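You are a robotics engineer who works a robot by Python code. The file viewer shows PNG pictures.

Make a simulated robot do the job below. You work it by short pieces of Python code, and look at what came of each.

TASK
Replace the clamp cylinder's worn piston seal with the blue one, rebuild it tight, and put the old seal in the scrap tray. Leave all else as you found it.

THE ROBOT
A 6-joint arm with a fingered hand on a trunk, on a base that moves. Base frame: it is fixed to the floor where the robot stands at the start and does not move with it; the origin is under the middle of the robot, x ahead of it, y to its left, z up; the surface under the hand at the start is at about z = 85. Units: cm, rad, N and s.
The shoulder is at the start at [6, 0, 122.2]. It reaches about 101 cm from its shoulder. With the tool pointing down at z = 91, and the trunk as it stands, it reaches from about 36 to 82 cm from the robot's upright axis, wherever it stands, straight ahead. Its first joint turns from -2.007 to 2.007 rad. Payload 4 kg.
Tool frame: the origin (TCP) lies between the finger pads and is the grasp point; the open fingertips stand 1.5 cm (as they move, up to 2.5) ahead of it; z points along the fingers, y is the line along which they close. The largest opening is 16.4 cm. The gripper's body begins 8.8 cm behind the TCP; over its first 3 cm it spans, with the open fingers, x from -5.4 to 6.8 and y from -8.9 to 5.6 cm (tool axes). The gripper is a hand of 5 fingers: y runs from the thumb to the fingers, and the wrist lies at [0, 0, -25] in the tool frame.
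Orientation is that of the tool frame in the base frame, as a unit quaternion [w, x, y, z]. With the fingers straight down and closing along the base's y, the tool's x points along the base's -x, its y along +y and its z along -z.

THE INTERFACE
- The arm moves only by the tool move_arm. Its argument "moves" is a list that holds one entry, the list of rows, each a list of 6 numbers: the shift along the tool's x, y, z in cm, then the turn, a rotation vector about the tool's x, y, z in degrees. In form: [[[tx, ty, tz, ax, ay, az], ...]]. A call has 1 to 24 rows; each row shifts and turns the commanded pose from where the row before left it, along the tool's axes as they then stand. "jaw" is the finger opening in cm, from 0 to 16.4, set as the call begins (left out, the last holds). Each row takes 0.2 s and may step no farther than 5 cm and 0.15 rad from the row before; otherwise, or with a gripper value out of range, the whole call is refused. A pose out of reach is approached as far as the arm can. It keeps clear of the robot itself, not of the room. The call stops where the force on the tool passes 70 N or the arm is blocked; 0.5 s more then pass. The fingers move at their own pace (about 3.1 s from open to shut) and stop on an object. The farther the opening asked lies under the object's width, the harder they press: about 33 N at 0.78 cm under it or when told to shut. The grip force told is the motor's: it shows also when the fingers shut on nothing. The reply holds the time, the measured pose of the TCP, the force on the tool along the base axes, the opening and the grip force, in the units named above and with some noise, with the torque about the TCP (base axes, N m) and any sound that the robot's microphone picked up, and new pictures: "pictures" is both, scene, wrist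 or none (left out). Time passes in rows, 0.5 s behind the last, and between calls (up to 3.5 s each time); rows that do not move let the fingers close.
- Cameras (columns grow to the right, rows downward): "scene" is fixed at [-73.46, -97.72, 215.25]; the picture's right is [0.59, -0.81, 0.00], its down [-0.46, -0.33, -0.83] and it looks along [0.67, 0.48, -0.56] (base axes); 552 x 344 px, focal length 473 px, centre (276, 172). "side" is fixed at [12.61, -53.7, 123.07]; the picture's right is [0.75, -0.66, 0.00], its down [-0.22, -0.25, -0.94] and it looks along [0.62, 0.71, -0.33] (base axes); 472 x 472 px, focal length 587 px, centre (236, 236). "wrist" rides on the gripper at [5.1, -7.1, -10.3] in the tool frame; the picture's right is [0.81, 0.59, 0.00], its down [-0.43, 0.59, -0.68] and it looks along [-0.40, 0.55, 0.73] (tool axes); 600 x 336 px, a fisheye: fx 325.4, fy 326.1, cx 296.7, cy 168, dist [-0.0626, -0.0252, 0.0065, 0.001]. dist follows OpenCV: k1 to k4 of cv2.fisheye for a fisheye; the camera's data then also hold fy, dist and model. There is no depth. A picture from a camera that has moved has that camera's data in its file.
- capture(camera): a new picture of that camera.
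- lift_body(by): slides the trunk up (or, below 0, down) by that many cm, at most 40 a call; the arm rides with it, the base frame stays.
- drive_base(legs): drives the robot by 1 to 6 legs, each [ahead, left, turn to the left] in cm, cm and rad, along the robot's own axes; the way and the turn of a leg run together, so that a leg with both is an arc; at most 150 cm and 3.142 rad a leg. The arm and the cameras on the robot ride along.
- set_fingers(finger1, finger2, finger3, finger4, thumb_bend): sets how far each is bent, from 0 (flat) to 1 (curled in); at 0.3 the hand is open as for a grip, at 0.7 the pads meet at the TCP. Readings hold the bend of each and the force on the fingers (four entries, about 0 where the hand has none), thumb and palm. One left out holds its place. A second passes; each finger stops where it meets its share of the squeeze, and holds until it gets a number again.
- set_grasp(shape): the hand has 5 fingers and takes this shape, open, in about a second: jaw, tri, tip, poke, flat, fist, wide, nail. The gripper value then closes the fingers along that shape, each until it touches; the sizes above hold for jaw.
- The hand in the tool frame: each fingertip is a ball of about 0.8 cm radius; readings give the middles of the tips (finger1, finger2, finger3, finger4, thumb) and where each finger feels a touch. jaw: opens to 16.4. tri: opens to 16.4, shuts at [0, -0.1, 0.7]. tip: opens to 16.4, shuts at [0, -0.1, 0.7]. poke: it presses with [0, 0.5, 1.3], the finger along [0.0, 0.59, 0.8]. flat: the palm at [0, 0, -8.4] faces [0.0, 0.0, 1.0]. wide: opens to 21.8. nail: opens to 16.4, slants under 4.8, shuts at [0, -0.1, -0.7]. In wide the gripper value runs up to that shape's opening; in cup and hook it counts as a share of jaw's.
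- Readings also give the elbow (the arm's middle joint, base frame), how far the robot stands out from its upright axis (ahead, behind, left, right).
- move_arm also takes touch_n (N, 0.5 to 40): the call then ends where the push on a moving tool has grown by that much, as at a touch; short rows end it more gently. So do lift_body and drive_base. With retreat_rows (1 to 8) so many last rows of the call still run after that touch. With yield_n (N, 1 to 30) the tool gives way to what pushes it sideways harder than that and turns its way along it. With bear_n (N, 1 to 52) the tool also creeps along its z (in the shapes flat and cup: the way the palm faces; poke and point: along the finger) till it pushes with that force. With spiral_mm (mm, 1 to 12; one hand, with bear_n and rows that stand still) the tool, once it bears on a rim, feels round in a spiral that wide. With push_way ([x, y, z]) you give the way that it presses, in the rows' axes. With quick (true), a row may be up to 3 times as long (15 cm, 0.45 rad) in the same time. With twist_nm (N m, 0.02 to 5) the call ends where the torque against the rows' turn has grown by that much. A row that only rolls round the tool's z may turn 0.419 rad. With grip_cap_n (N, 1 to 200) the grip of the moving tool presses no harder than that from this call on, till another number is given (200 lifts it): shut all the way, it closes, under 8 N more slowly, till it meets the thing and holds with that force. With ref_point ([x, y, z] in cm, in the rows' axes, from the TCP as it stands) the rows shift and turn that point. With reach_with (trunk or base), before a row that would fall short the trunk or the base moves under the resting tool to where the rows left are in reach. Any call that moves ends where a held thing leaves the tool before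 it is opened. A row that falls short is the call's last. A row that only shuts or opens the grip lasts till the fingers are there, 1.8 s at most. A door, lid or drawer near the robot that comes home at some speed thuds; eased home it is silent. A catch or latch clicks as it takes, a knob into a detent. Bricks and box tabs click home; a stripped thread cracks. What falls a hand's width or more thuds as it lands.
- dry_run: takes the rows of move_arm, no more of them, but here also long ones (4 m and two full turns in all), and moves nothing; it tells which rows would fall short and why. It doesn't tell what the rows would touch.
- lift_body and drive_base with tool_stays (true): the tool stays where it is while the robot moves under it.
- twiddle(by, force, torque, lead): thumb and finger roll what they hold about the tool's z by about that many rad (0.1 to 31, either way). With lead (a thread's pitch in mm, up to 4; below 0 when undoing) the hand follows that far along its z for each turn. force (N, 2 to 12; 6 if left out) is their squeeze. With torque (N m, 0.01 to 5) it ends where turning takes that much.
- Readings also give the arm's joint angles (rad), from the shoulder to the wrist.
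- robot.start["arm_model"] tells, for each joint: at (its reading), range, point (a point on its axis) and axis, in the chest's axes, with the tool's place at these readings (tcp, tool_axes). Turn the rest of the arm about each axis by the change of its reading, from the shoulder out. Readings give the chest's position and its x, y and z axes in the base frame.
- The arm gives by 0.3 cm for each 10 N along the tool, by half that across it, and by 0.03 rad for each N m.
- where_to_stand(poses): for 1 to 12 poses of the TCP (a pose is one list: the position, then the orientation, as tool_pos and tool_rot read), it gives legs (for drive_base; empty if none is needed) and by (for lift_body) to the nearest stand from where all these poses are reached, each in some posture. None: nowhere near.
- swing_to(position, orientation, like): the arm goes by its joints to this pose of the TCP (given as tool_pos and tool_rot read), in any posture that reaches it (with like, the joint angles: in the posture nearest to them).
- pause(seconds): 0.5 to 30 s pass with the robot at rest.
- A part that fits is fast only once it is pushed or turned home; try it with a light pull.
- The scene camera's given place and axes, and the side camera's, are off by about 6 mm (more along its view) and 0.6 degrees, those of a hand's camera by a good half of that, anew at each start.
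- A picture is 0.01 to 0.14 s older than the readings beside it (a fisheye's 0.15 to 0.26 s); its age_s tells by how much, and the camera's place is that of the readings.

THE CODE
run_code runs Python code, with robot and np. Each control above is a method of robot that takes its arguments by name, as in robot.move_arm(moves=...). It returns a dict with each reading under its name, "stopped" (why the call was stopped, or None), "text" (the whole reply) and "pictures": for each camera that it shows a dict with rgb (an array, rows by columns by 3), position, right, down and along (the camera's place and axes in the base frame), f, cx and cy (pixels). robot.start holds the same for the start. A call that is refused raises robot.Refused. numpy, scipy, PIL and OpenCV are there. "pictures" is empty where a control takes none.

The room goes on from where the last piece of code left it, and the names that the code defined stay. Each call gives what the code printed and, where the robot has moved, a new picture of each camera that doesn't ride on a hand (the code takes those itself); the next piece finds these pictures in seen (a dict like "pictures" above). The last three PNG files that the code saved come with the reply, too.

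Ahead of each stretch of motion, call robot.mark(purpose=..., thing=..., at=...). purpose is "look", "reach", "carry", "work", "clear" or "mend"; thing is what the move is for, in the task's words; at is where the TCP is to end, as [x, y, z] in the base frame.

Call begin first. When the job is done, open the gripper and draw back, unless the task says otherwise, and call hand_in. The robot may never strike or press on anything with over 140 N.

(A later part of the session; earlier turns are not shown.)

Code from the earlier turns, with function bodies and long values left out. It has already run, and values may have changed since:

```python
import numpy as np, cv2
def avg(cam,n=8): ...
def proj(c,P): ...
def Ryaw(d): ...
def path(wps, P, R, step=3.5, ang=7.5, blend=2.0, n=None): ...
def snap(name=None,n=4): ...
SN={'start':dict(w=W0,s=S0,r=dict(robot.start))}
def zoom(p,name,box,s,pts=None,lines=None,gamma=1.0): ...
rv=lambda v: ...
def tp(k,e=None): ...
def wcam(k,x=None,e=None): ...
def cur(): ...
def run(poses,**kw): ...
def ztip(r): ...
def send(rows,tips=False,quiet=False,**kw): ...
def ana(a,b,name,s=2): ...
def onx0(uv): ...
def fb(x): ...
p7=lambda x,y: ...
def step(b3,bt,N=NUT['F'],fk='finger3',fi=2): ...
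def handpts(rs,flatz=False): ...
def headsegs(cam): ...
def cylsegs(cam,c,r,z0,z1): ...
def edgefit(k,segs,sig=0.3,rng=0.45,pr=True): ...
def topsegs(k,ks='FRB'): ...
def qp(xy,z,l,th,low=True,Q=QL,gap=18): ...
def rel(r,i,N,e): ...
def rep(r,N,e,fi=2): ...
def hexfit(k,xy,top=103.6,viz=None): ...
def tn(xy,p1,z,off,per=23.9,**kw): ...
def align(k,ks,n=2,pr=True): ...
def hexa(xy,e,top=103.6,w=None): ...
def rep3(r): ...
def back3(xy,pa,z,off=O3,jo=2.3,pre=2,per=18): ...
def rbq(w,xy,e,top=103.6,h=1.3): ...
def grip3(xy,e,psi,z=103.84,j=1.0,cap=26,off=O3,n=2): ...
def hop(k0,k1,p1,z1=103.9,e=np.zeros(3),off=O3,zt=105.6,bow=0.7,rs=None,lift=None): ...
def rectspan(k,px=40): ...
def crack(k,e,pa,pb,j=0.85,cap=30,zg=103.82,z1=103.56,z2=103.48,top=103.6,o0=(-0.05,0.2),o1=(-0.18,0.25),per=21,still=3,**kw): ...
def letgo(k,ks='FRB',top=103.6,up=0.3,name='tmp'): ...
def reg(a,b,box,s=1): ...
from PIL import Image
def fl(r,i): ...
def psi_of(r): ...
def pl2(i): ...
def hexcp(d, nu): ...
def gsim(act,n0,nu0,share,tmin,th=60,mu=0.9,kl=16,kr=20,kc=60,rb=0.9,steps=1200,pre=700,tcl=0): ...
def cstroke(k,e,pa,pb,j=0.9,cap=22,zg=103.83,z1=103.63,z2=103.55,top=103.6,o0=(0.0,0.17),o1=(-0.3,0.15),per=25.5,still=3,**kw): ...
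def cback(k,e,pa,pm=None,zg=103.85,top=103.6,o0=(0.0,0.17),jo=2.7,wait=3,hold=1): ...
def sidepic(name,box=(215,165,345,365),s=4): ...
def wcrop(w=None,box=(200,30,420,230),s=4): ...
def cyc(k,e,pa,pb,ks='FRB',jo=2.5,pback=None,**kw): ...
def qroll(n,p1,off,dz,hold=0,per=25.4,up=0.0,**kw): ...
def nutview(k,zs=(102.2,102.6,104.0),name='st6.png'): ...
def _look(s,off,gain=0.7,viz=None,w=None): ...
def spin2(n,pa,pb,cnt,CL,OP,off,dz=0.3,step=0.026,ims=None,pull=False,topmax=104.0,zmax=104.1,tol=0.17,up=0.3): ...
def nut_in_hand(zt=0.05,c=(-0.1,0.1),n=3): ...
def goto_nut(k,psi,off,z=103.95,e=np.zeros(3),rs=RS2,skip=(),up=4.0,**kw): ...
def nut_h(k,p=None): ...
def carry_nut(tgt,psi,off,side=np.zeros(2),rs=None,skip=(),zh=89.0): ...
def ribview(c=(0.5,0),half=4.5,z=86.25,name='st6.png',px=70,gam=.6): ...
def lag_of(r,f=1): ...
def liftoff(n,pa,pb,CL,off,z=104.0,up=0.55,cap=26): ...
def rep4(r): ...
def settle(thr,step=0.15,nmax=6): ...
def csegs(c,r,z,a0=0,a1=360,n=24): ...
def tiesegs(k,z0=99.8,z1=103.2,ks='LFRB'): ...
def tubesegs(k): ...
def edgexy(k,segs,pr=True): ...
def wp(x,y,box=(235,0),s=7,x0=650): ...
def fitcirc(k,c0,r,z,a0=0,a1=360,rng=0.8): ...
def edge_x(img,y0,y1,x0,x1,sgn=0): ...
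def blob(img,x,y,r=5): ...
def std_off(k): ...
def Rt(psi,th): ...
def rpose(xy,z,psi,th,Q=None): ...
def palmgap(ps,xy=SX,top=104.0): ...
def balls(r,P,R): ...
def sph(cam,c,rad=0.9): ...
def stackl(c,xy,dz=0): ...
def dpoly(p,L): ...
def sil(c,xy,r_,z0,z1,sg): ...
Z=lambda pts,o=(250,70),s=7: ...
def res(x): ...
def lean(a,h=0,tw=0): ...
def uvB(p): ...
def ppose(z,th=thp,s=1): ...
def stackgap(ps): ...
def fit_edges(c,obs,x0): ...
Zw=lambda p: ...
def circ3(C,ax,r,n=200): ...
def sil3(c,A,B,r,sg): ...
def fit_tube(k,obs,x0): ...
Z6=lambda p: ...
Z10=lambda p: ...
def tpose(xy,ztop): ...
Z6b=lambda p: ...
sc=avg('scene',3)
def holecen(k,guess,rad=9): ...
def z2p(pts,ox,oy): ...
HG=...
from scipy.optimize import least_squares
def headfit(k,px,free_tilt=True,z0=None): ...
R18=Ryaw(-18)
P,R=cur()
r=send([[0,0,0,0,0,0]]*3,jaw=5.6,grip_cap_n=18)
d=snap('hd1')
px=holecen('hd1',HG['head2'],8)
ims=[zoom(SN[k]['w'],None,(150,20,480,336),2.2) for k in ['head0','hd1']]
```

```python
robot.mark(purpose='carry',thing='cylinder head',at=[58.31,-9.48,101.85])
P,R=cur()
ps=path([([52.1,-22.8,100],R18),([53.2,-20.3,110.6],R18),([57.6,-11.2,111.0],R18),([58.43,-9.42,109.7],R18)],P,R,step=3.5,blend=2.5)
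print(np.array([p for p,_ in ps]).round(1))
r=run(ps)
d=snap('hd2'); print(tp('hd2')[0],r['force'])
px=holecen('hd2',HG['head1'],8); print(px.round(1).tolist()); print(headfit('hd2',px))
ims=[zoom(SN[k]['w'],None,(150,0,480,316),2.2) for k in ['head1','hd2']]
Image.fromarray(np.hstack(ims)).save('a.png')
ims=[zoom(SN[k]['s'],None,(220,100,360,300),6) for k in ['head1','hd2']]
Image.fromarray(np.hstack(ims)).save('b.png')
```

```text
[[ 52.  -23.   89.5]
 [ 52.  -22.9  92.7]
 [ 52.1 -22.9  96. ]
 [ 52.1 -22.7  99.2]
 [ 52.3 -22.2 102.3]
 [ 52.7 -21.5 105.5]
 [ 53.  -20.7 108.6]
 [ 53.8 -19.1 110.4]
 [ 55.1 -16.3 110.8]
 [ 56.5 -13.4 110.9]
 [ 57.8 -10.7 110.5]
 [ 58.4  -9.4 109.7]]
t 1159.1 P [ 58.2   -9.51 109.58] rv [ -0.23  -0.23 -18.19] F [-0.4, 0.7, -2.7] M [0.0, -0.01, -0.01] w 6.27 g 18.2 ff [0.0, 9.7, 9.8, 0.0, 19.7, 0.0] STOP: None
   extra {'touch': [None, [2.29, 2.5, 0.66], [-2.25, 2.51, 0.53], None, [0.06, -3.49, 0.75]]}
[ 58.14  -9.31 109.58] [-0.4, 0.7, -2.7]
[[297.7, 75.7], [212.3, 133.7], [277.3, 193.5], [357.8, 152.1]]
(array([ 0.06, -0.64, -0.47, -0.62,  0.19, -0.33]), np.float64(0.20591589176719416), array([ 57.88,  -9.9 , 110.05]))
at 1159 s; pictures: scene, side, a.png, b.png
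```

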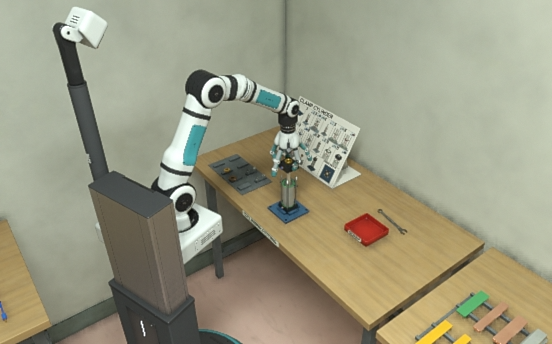

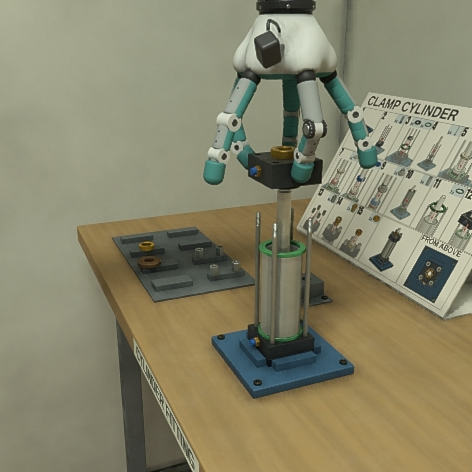

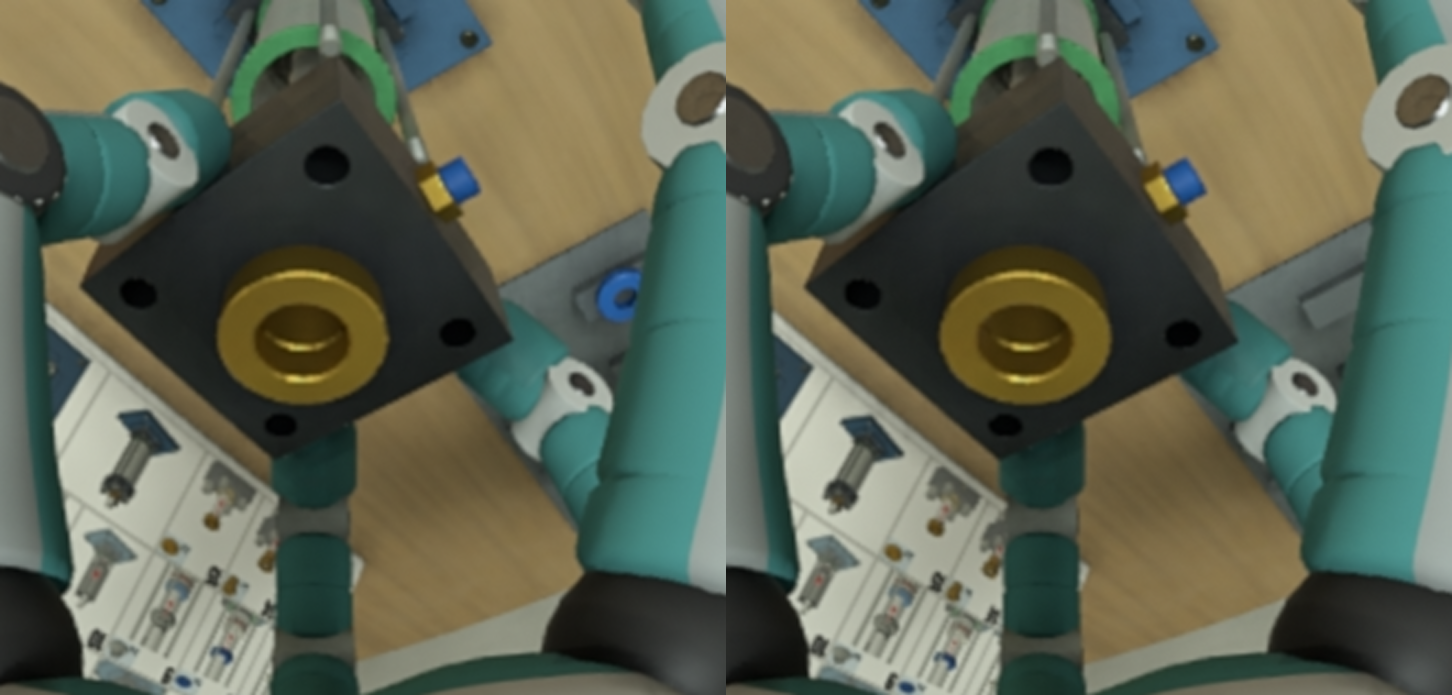

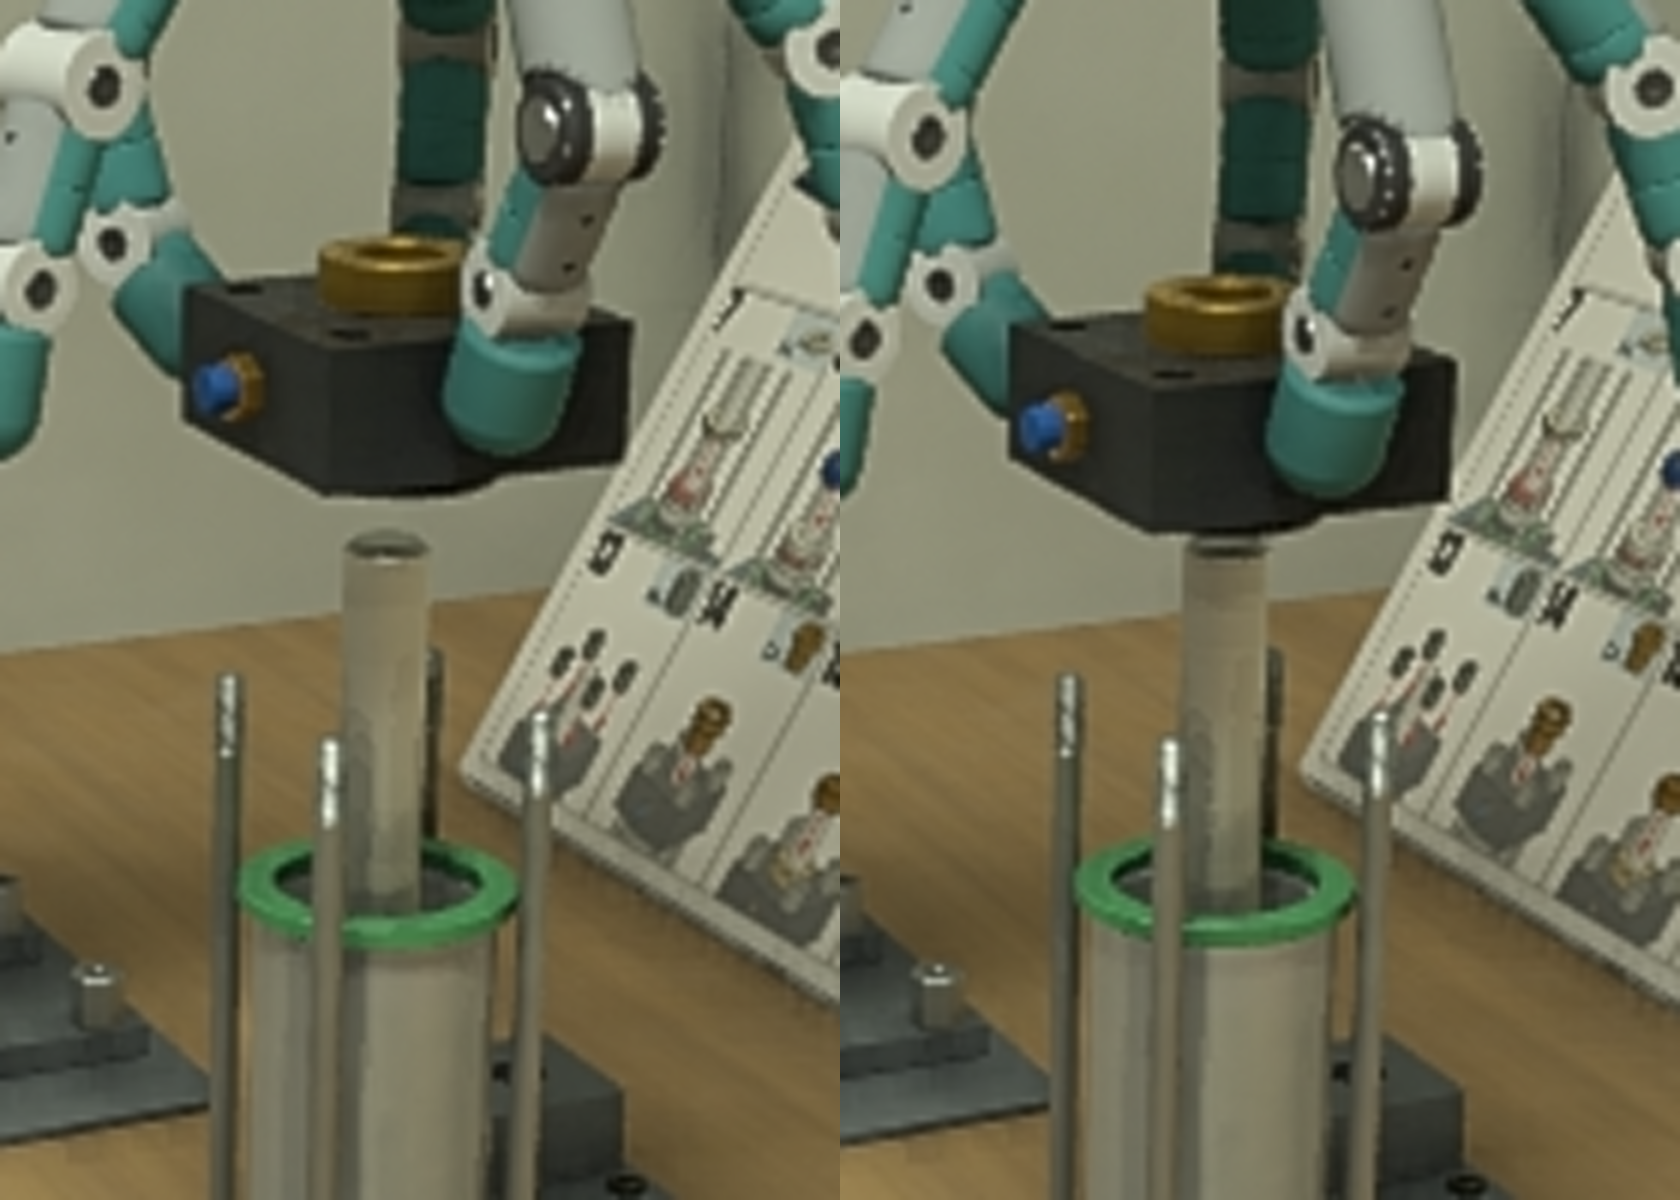

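```python
P,R=cur()
T1=P+np.array([0.2,-0.16,0])
ps=[(np.r_[T1[:2],109.4],R18)]+[(np.r_[T1[:2],z],R18) for z in (109.0,108.6,108.2,107.7,107.2,106.7,106.3,106.0)]
r=run(ps,touch_n=3)
d=snap('hd3'); print(tp('hd3')[0],r['force'])
px=holecen('hd3',HG['head1'],8); print(px.round(1).tolist()); print(headfit('hd3',px))
ims=[zoom(SN[k]['w'],None,(150,0,480,316),2.2) for k in ['hd2','hd3']]
Image.fromarray(np.hstack(ims)).save('a.png')
ims=[zoom(SN[k]['s'],None,(220,120,360,320),6) for k in ['head0','hd3']]
Image.fromarray(np.hstack(ims)).save('b.png')
```

```text
t 1161.3 P [ 58.45  -9.75 105.99] rv [ -0.23  -0.23 -18.19] F [-0.8, 0.2, -2.4] M [0.0, 0.0, -0.03] w 6.22 g 18.0 ff [0.1, 10.1, 10.3, 0.1, 20.1, 0.0] STOP: None
   extra {'touch': [None, [2.18, 2.44, 0.64], [-2.19, 2.46, 0.62], None, [0.07, -3.51, 0.66]]}
[ 58.48  -9.6  105.93] [-0.8, 0.2, -2.4]
[[297.1, 74.6], [211.9, 132.8], [277.1, 203.8], [357.4, 151.4]]
(array([ 0.01, -0.6 , -0.48, -6.9 , -6.01, -0.34]), np.float64(2.4293284306139356), array([ 58.28, -10.16, 106.41]))
at 1161 s; pictures: scene, side, a.png, b.png
```

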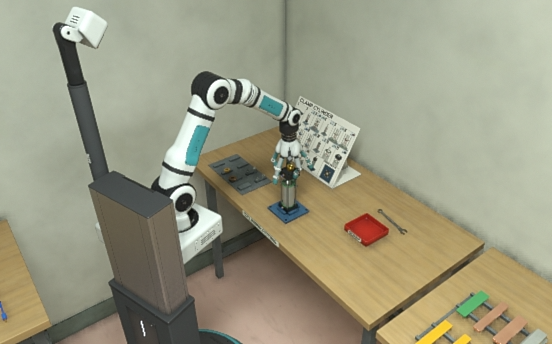

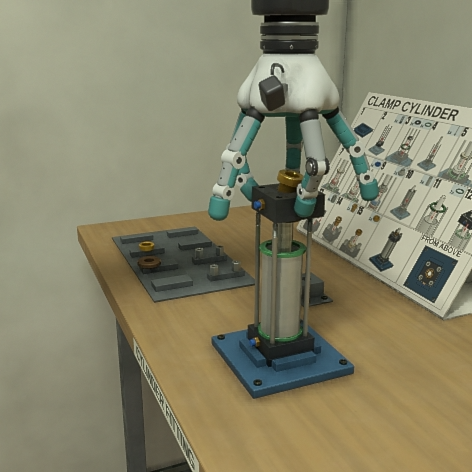

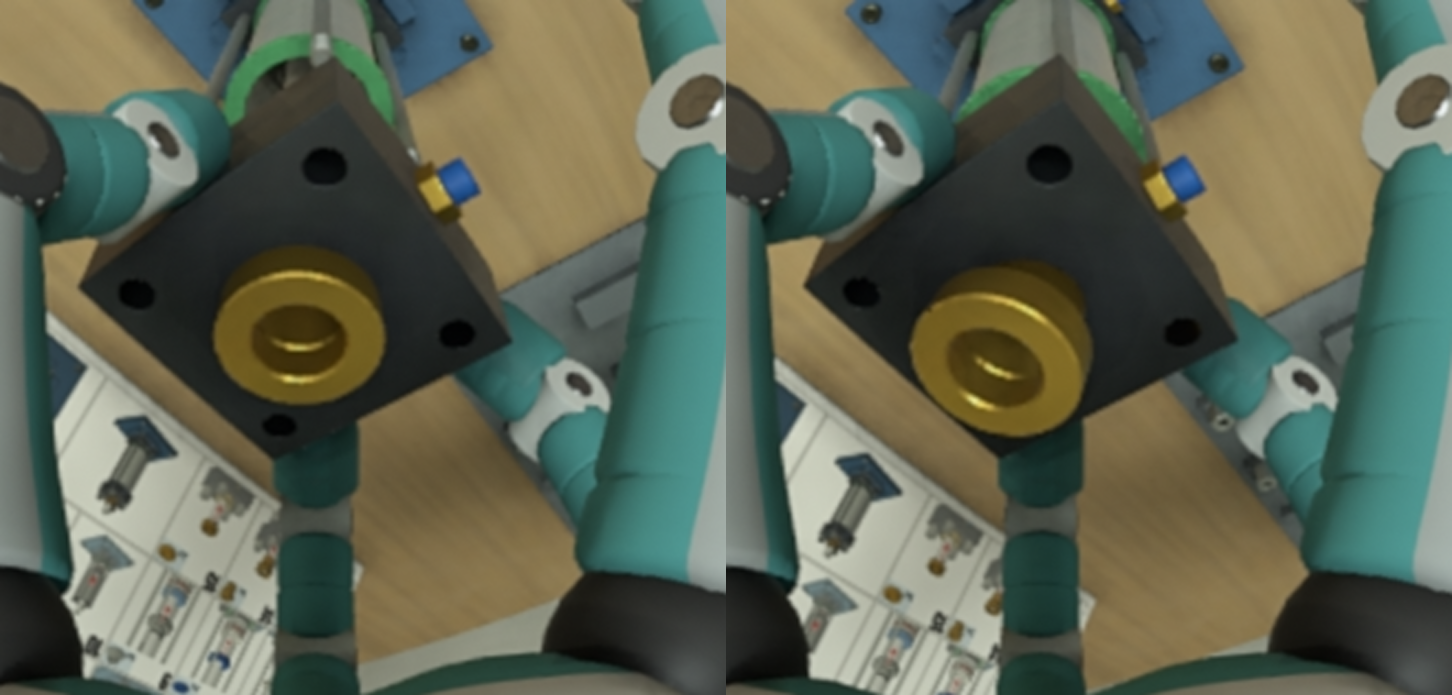

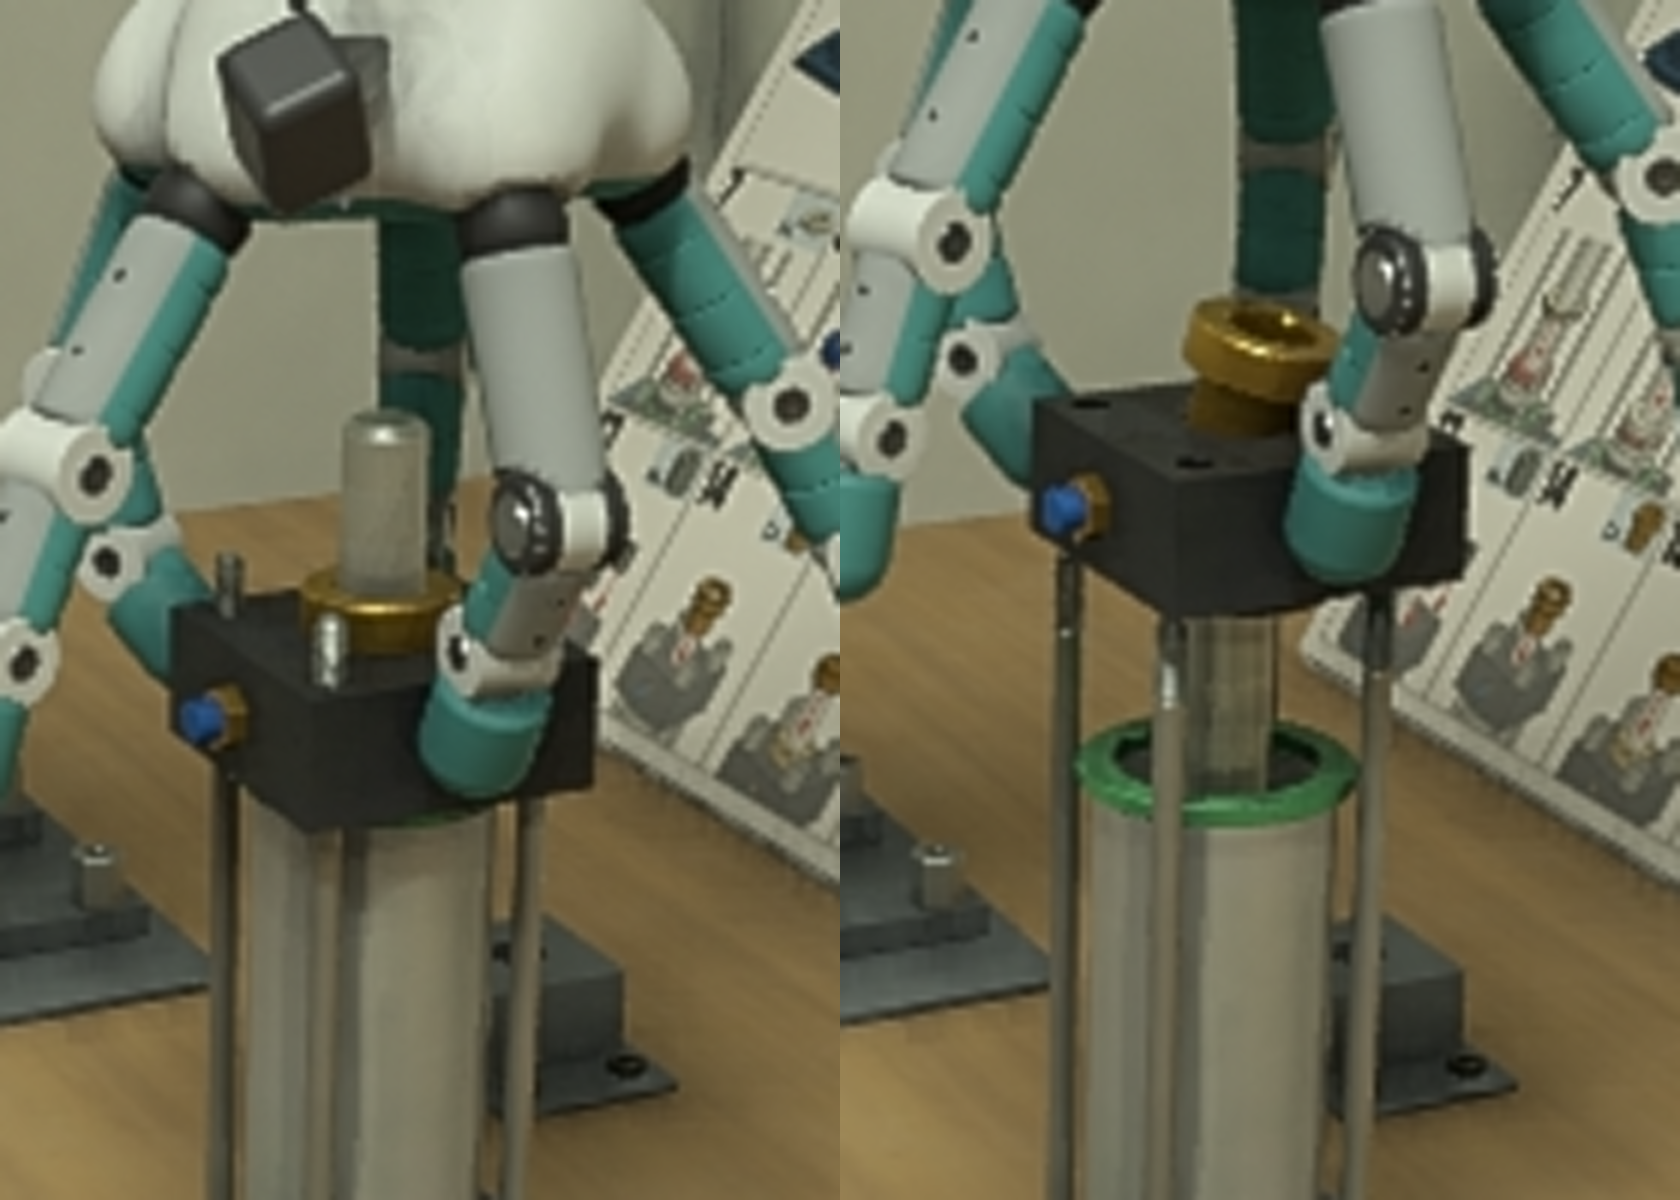

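```python
d=snap('hd3b',10)
a=zoom(d['s'],None,(262,160,322,215),15,gamma=0.7); b=zoom(d['w'],None,(225,100,335,201),8.17,gamma=0.7)
h=min(a.shape[0],b.shape[0]); Image.fromarray(np.hstack([a[:h],b[:h]])).save('a.png')
print([k for k in SN if 'gl' in k.lower()][:40])
```

```text
[]
at 1161 s; pictures: a.png
```

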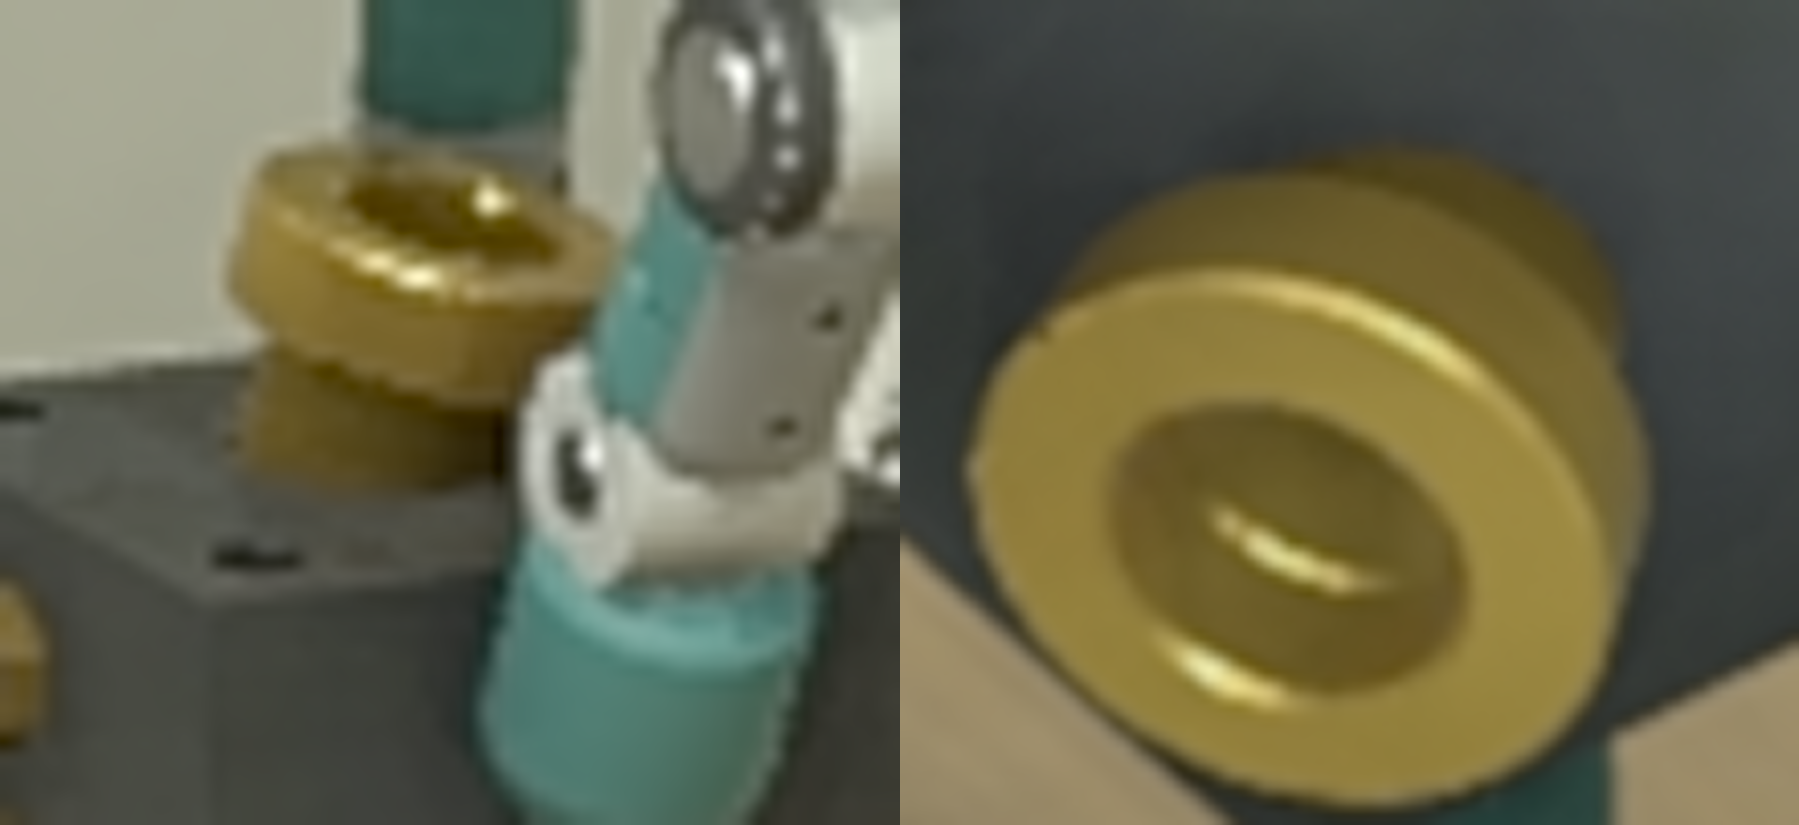

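```python
robot.mark(purpose='mend',thing='gland in the cylinder head',at=[58.25,-9.35,106.8])
P,R=cur(); print(P)
ps=[(P+np.array([0,0,0.25]),R18),(P+np.array([-0.06,0.07,0.55]),R18),(P+np.array([-0.14,0.16,0.75]),R18),(P+np.array([-0.21,0.24,0.85]),R18)]
r=run(ps)
def headshow(k,ref='head0'):
    ims=[zoom(SN[kk]['w'],None,(150,0,480,316),2.2) for kk in [ref,k]]
    Image.fromarray(np.hstack(ims)).save('a.png')
    ims=[zoom(SN[kk]['s'],None,(220,140,360,290),6,gamma=0.8) for kk in [ref,k]]
    Image.fromarray(np.hstack(ims)).save('b.png')
d=snap('hd4'); print(tp('hd4')[0],r['force']); headshow('hd4')
```

```text
[ 58.63  -9.58 106.  ]
t 1162.4 P [ 58.25  -9.48 106.86] rv [ -0.23  -0.23 -18.19] F [0.2, -0.1, -2.3] M [0.01, 0.02, 0.03] w 6.17 g 18.2 ff [0.0, 10.0, 9.9, 0.0, 20.0, 0.1] STOP: None
   extra {'touch': [None, [2.18, 2.36, 0.6], [-2.2, 2.44, 0.55], None, [0.01, -3.59, 0.72]]}
[ 58.19  -9.35 106.84] [0.2, -0.1, -2.3]
at 1162 s; pictures: scene, side, a.png, b.png
```

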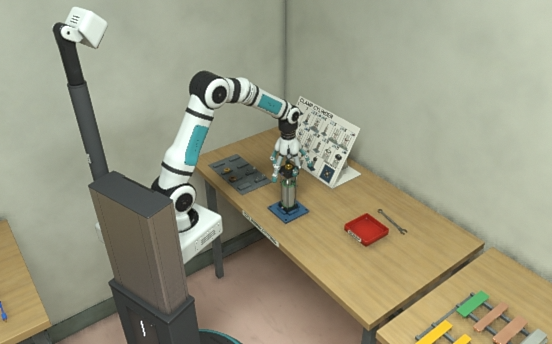

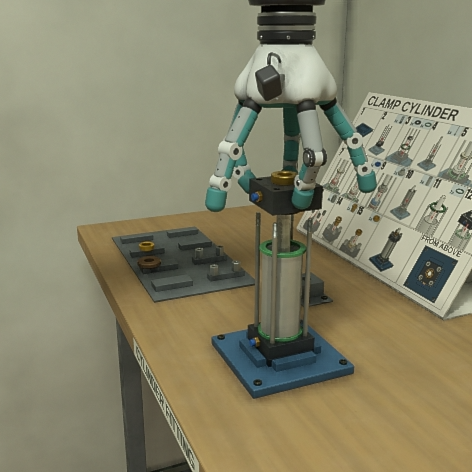

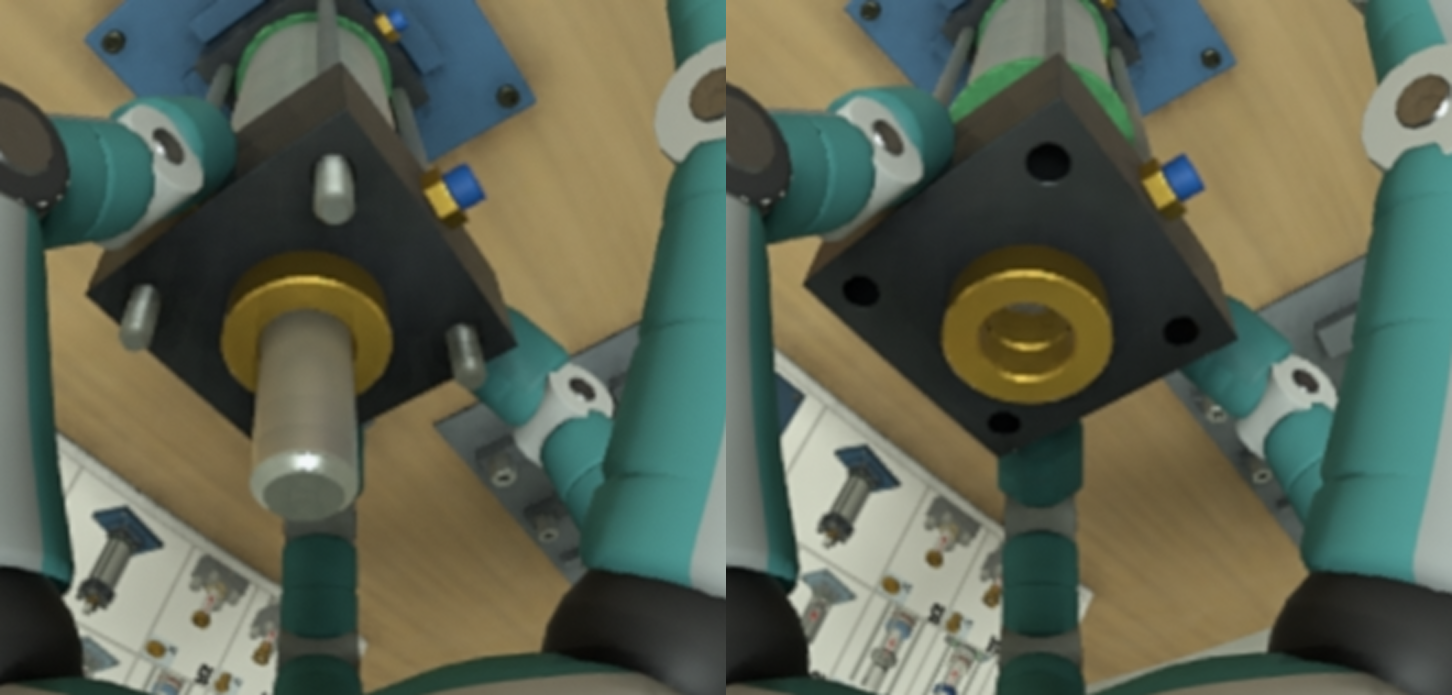

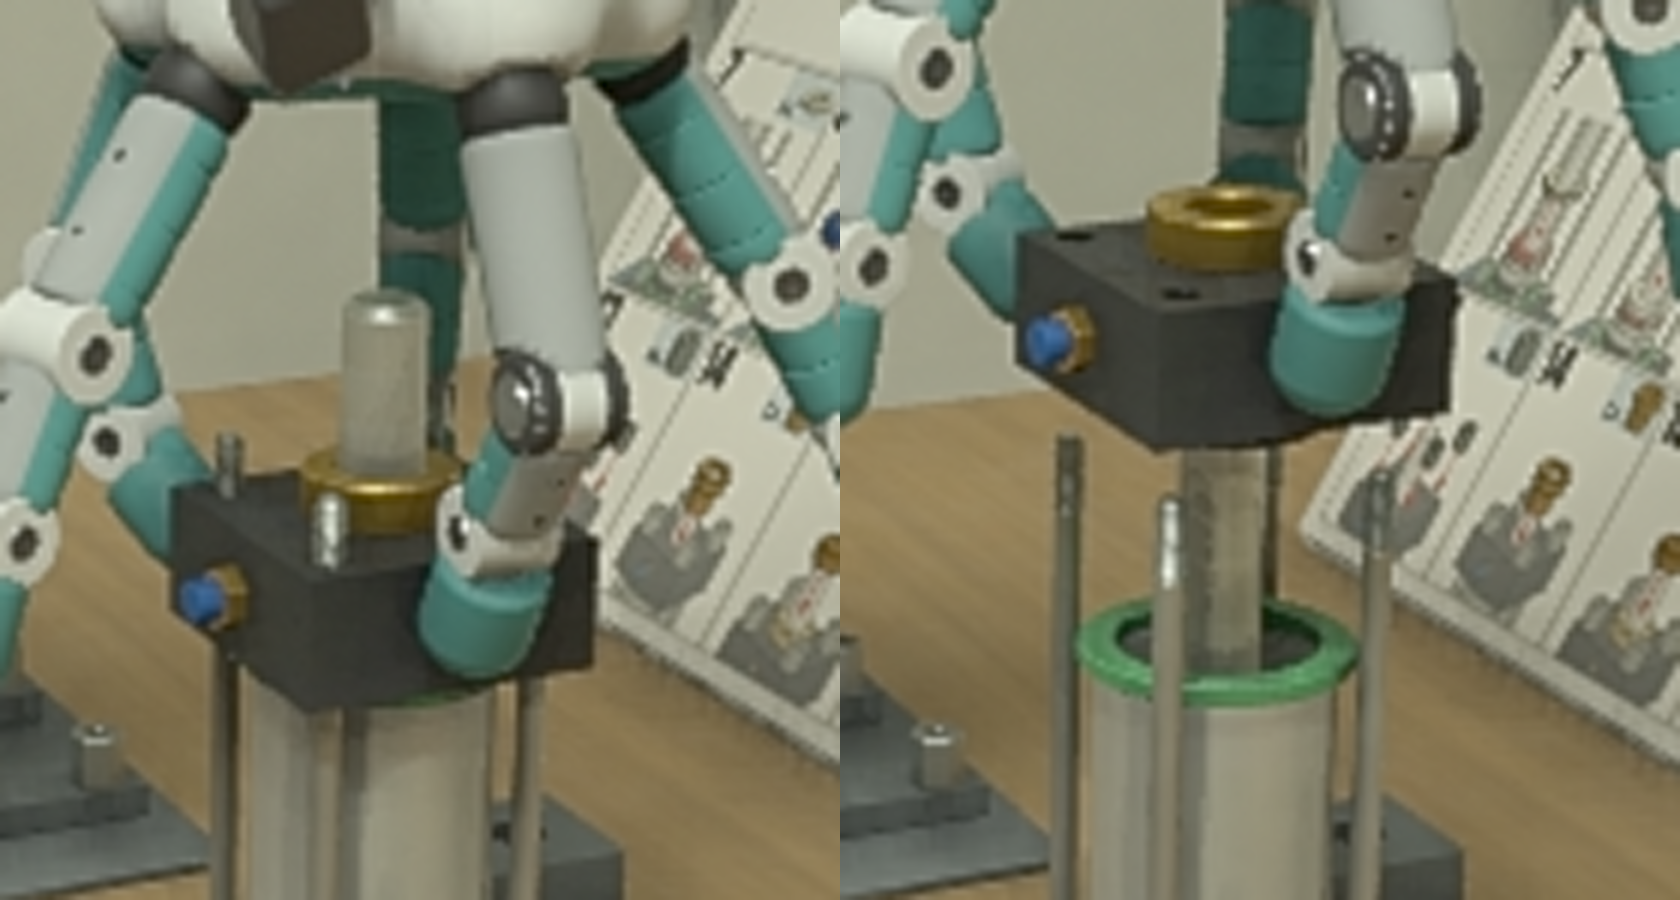

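```python
robot.mark(purpose='carry',thing='cylinder head',at=[58.25,-9.35,101.85])
P,R=cur(); T1=P[:2]+np.array([-0.04,0.08])
ps=[(np.r_[T1,z],R18) for z in (106.4,106.0,105.7,105.45,105.2,104.9,104.5)]
r=run(ps,touch_n=2.5)
d=snap('hd5'); print(tp('hd5')[0],r['force']); headshow('hd5')
```

```text
t 1164.0 P [ 58.33  -9.38 105.62] rv [ -0.23  -0.23 -18.19] F [-0.4, 0.6, -2.7] M [-0.01, -0.03, -0.01] w 6.25 g 17.7 ff [0.0, 10.2, 10.2, 0.1, 20.2, 0.1] STOP: stopped in row 5: the force on the tool changed by as much as was asked; the commanded pose now lies on the row's line, as far along as the tool got
   extra {'touch': [None, [2.22, 2.41, 0.56], [-2.14, 2.41, 0.63], None, [-0.06, -3.59, 0.81]], 'stopped in row 5': "the force on the tool changed by as much as was asked; the commanded pose now lies on the row's line, as far along as the tool got"}
[ 58.31  -9.35 105.57] [-0.4, 0.6, -2.7]
at 1164 s; pictures: scene, side, a.png, b.png
```

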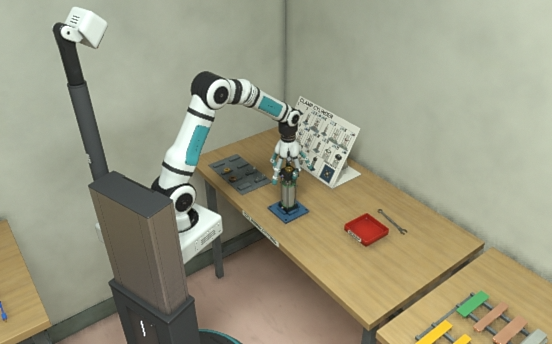

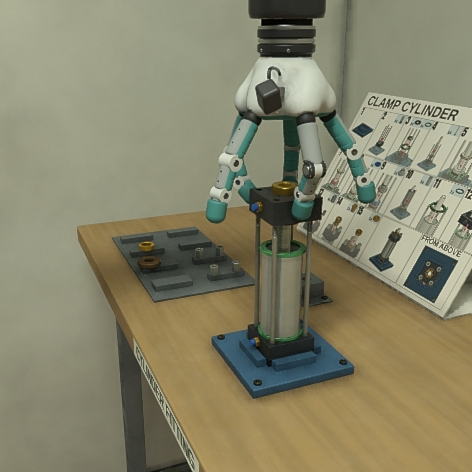

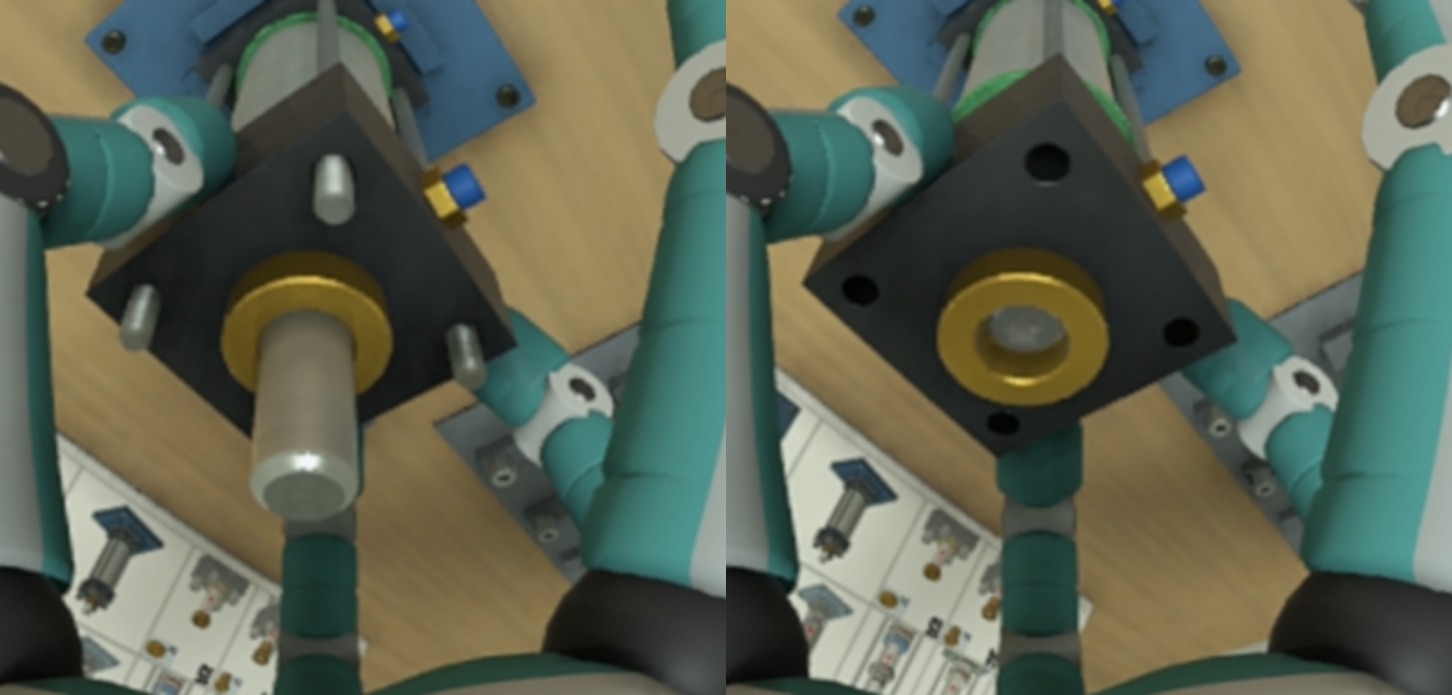

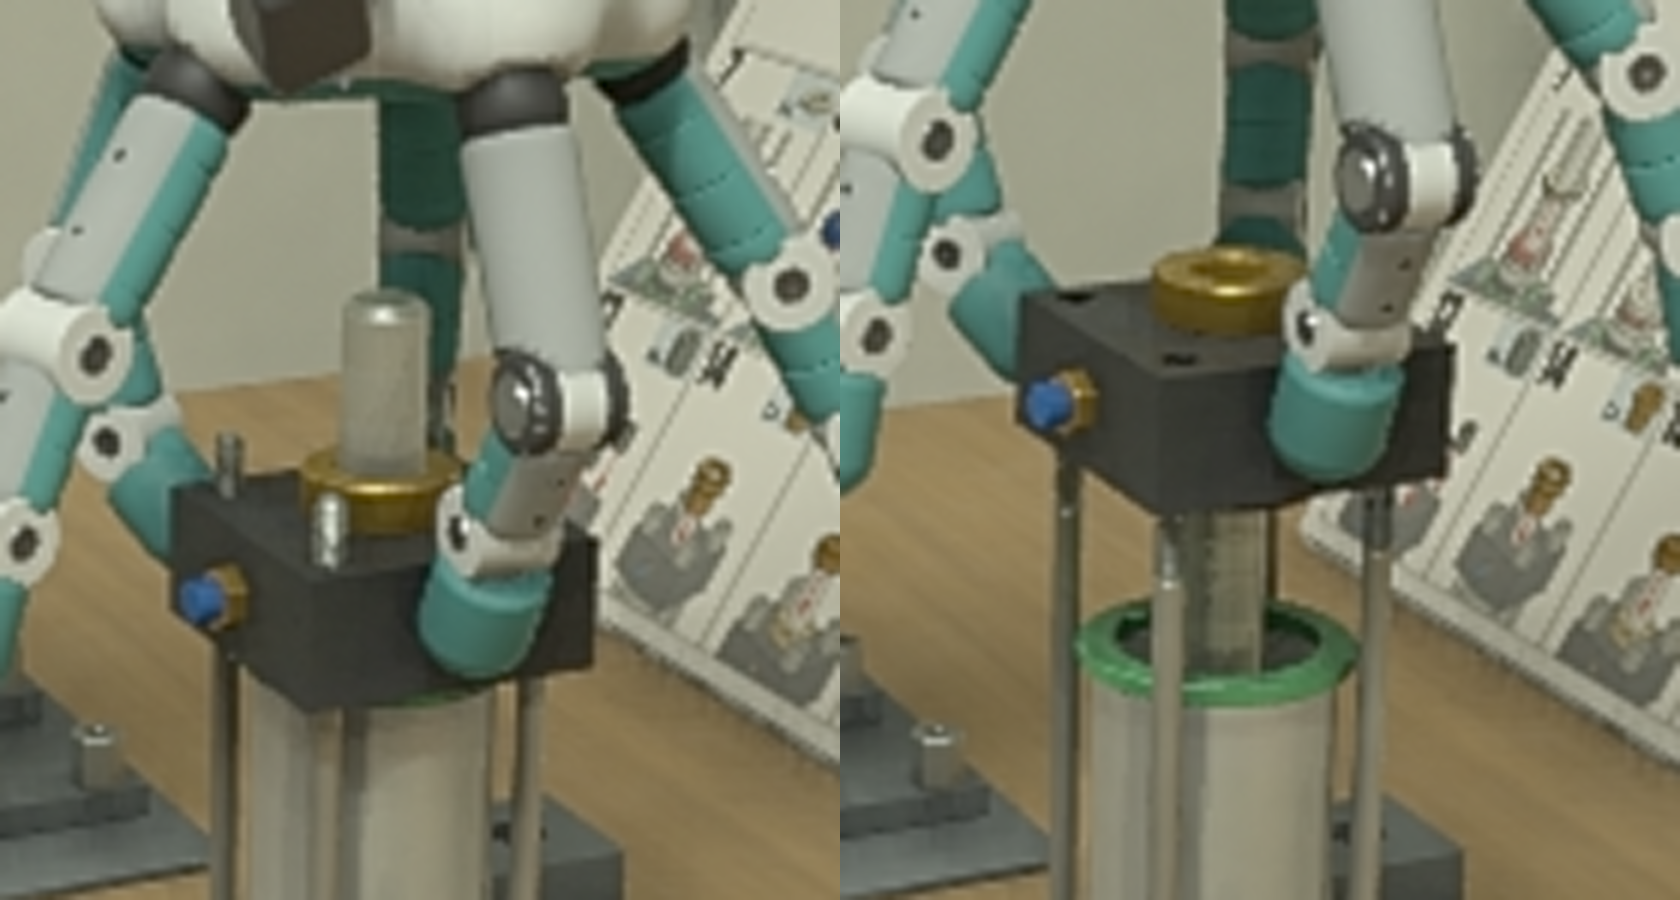

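```python
P,R=cur(); print(P)
dz=[0.05,-0.15,-0.35,-0.6,-0.9,-1.2]
ps=[(P+np.array([-0.04,0.16,z]),R) for z in dz]
r=run(ps,touch_n=3)
d=snap('hd6'); print(tp('hd6')[0],r['force']); headshow('hd6')
```

```text
[ 58.31  -9.35 105.57]
t 1165.2 P [ 58.28  -9.34 105.49] rv [ -0.23  -0.35 -18.06] F [1.6, -1.1, -1.6] M [-0.02, -0.03, 0.02] w 6.25 g 18.1 ff [0.0, 10.0, 10.2, 0.0, 21.0, 0.1] STOP: stopped in row 4: the force on the tool changed by as much as was asked; the commanded pose now lies on the row's line, as far along as the tool got
   extra {'touch': [None, [2.13, 2.38, 0.6], [-2.16, 2.39, 0.57], None, [0.06, -3.73, 0.73]], 'stopped in row 4': "the force on the tool changed by as much as was asked; the commanded pose now lies on the row's line, as far along as the tool got"}
[ 58.16  -9.19 105.55] [1.6, -1.1, -1.6]
at 1165 s; pictures: scene, side, a.png, b.png
```

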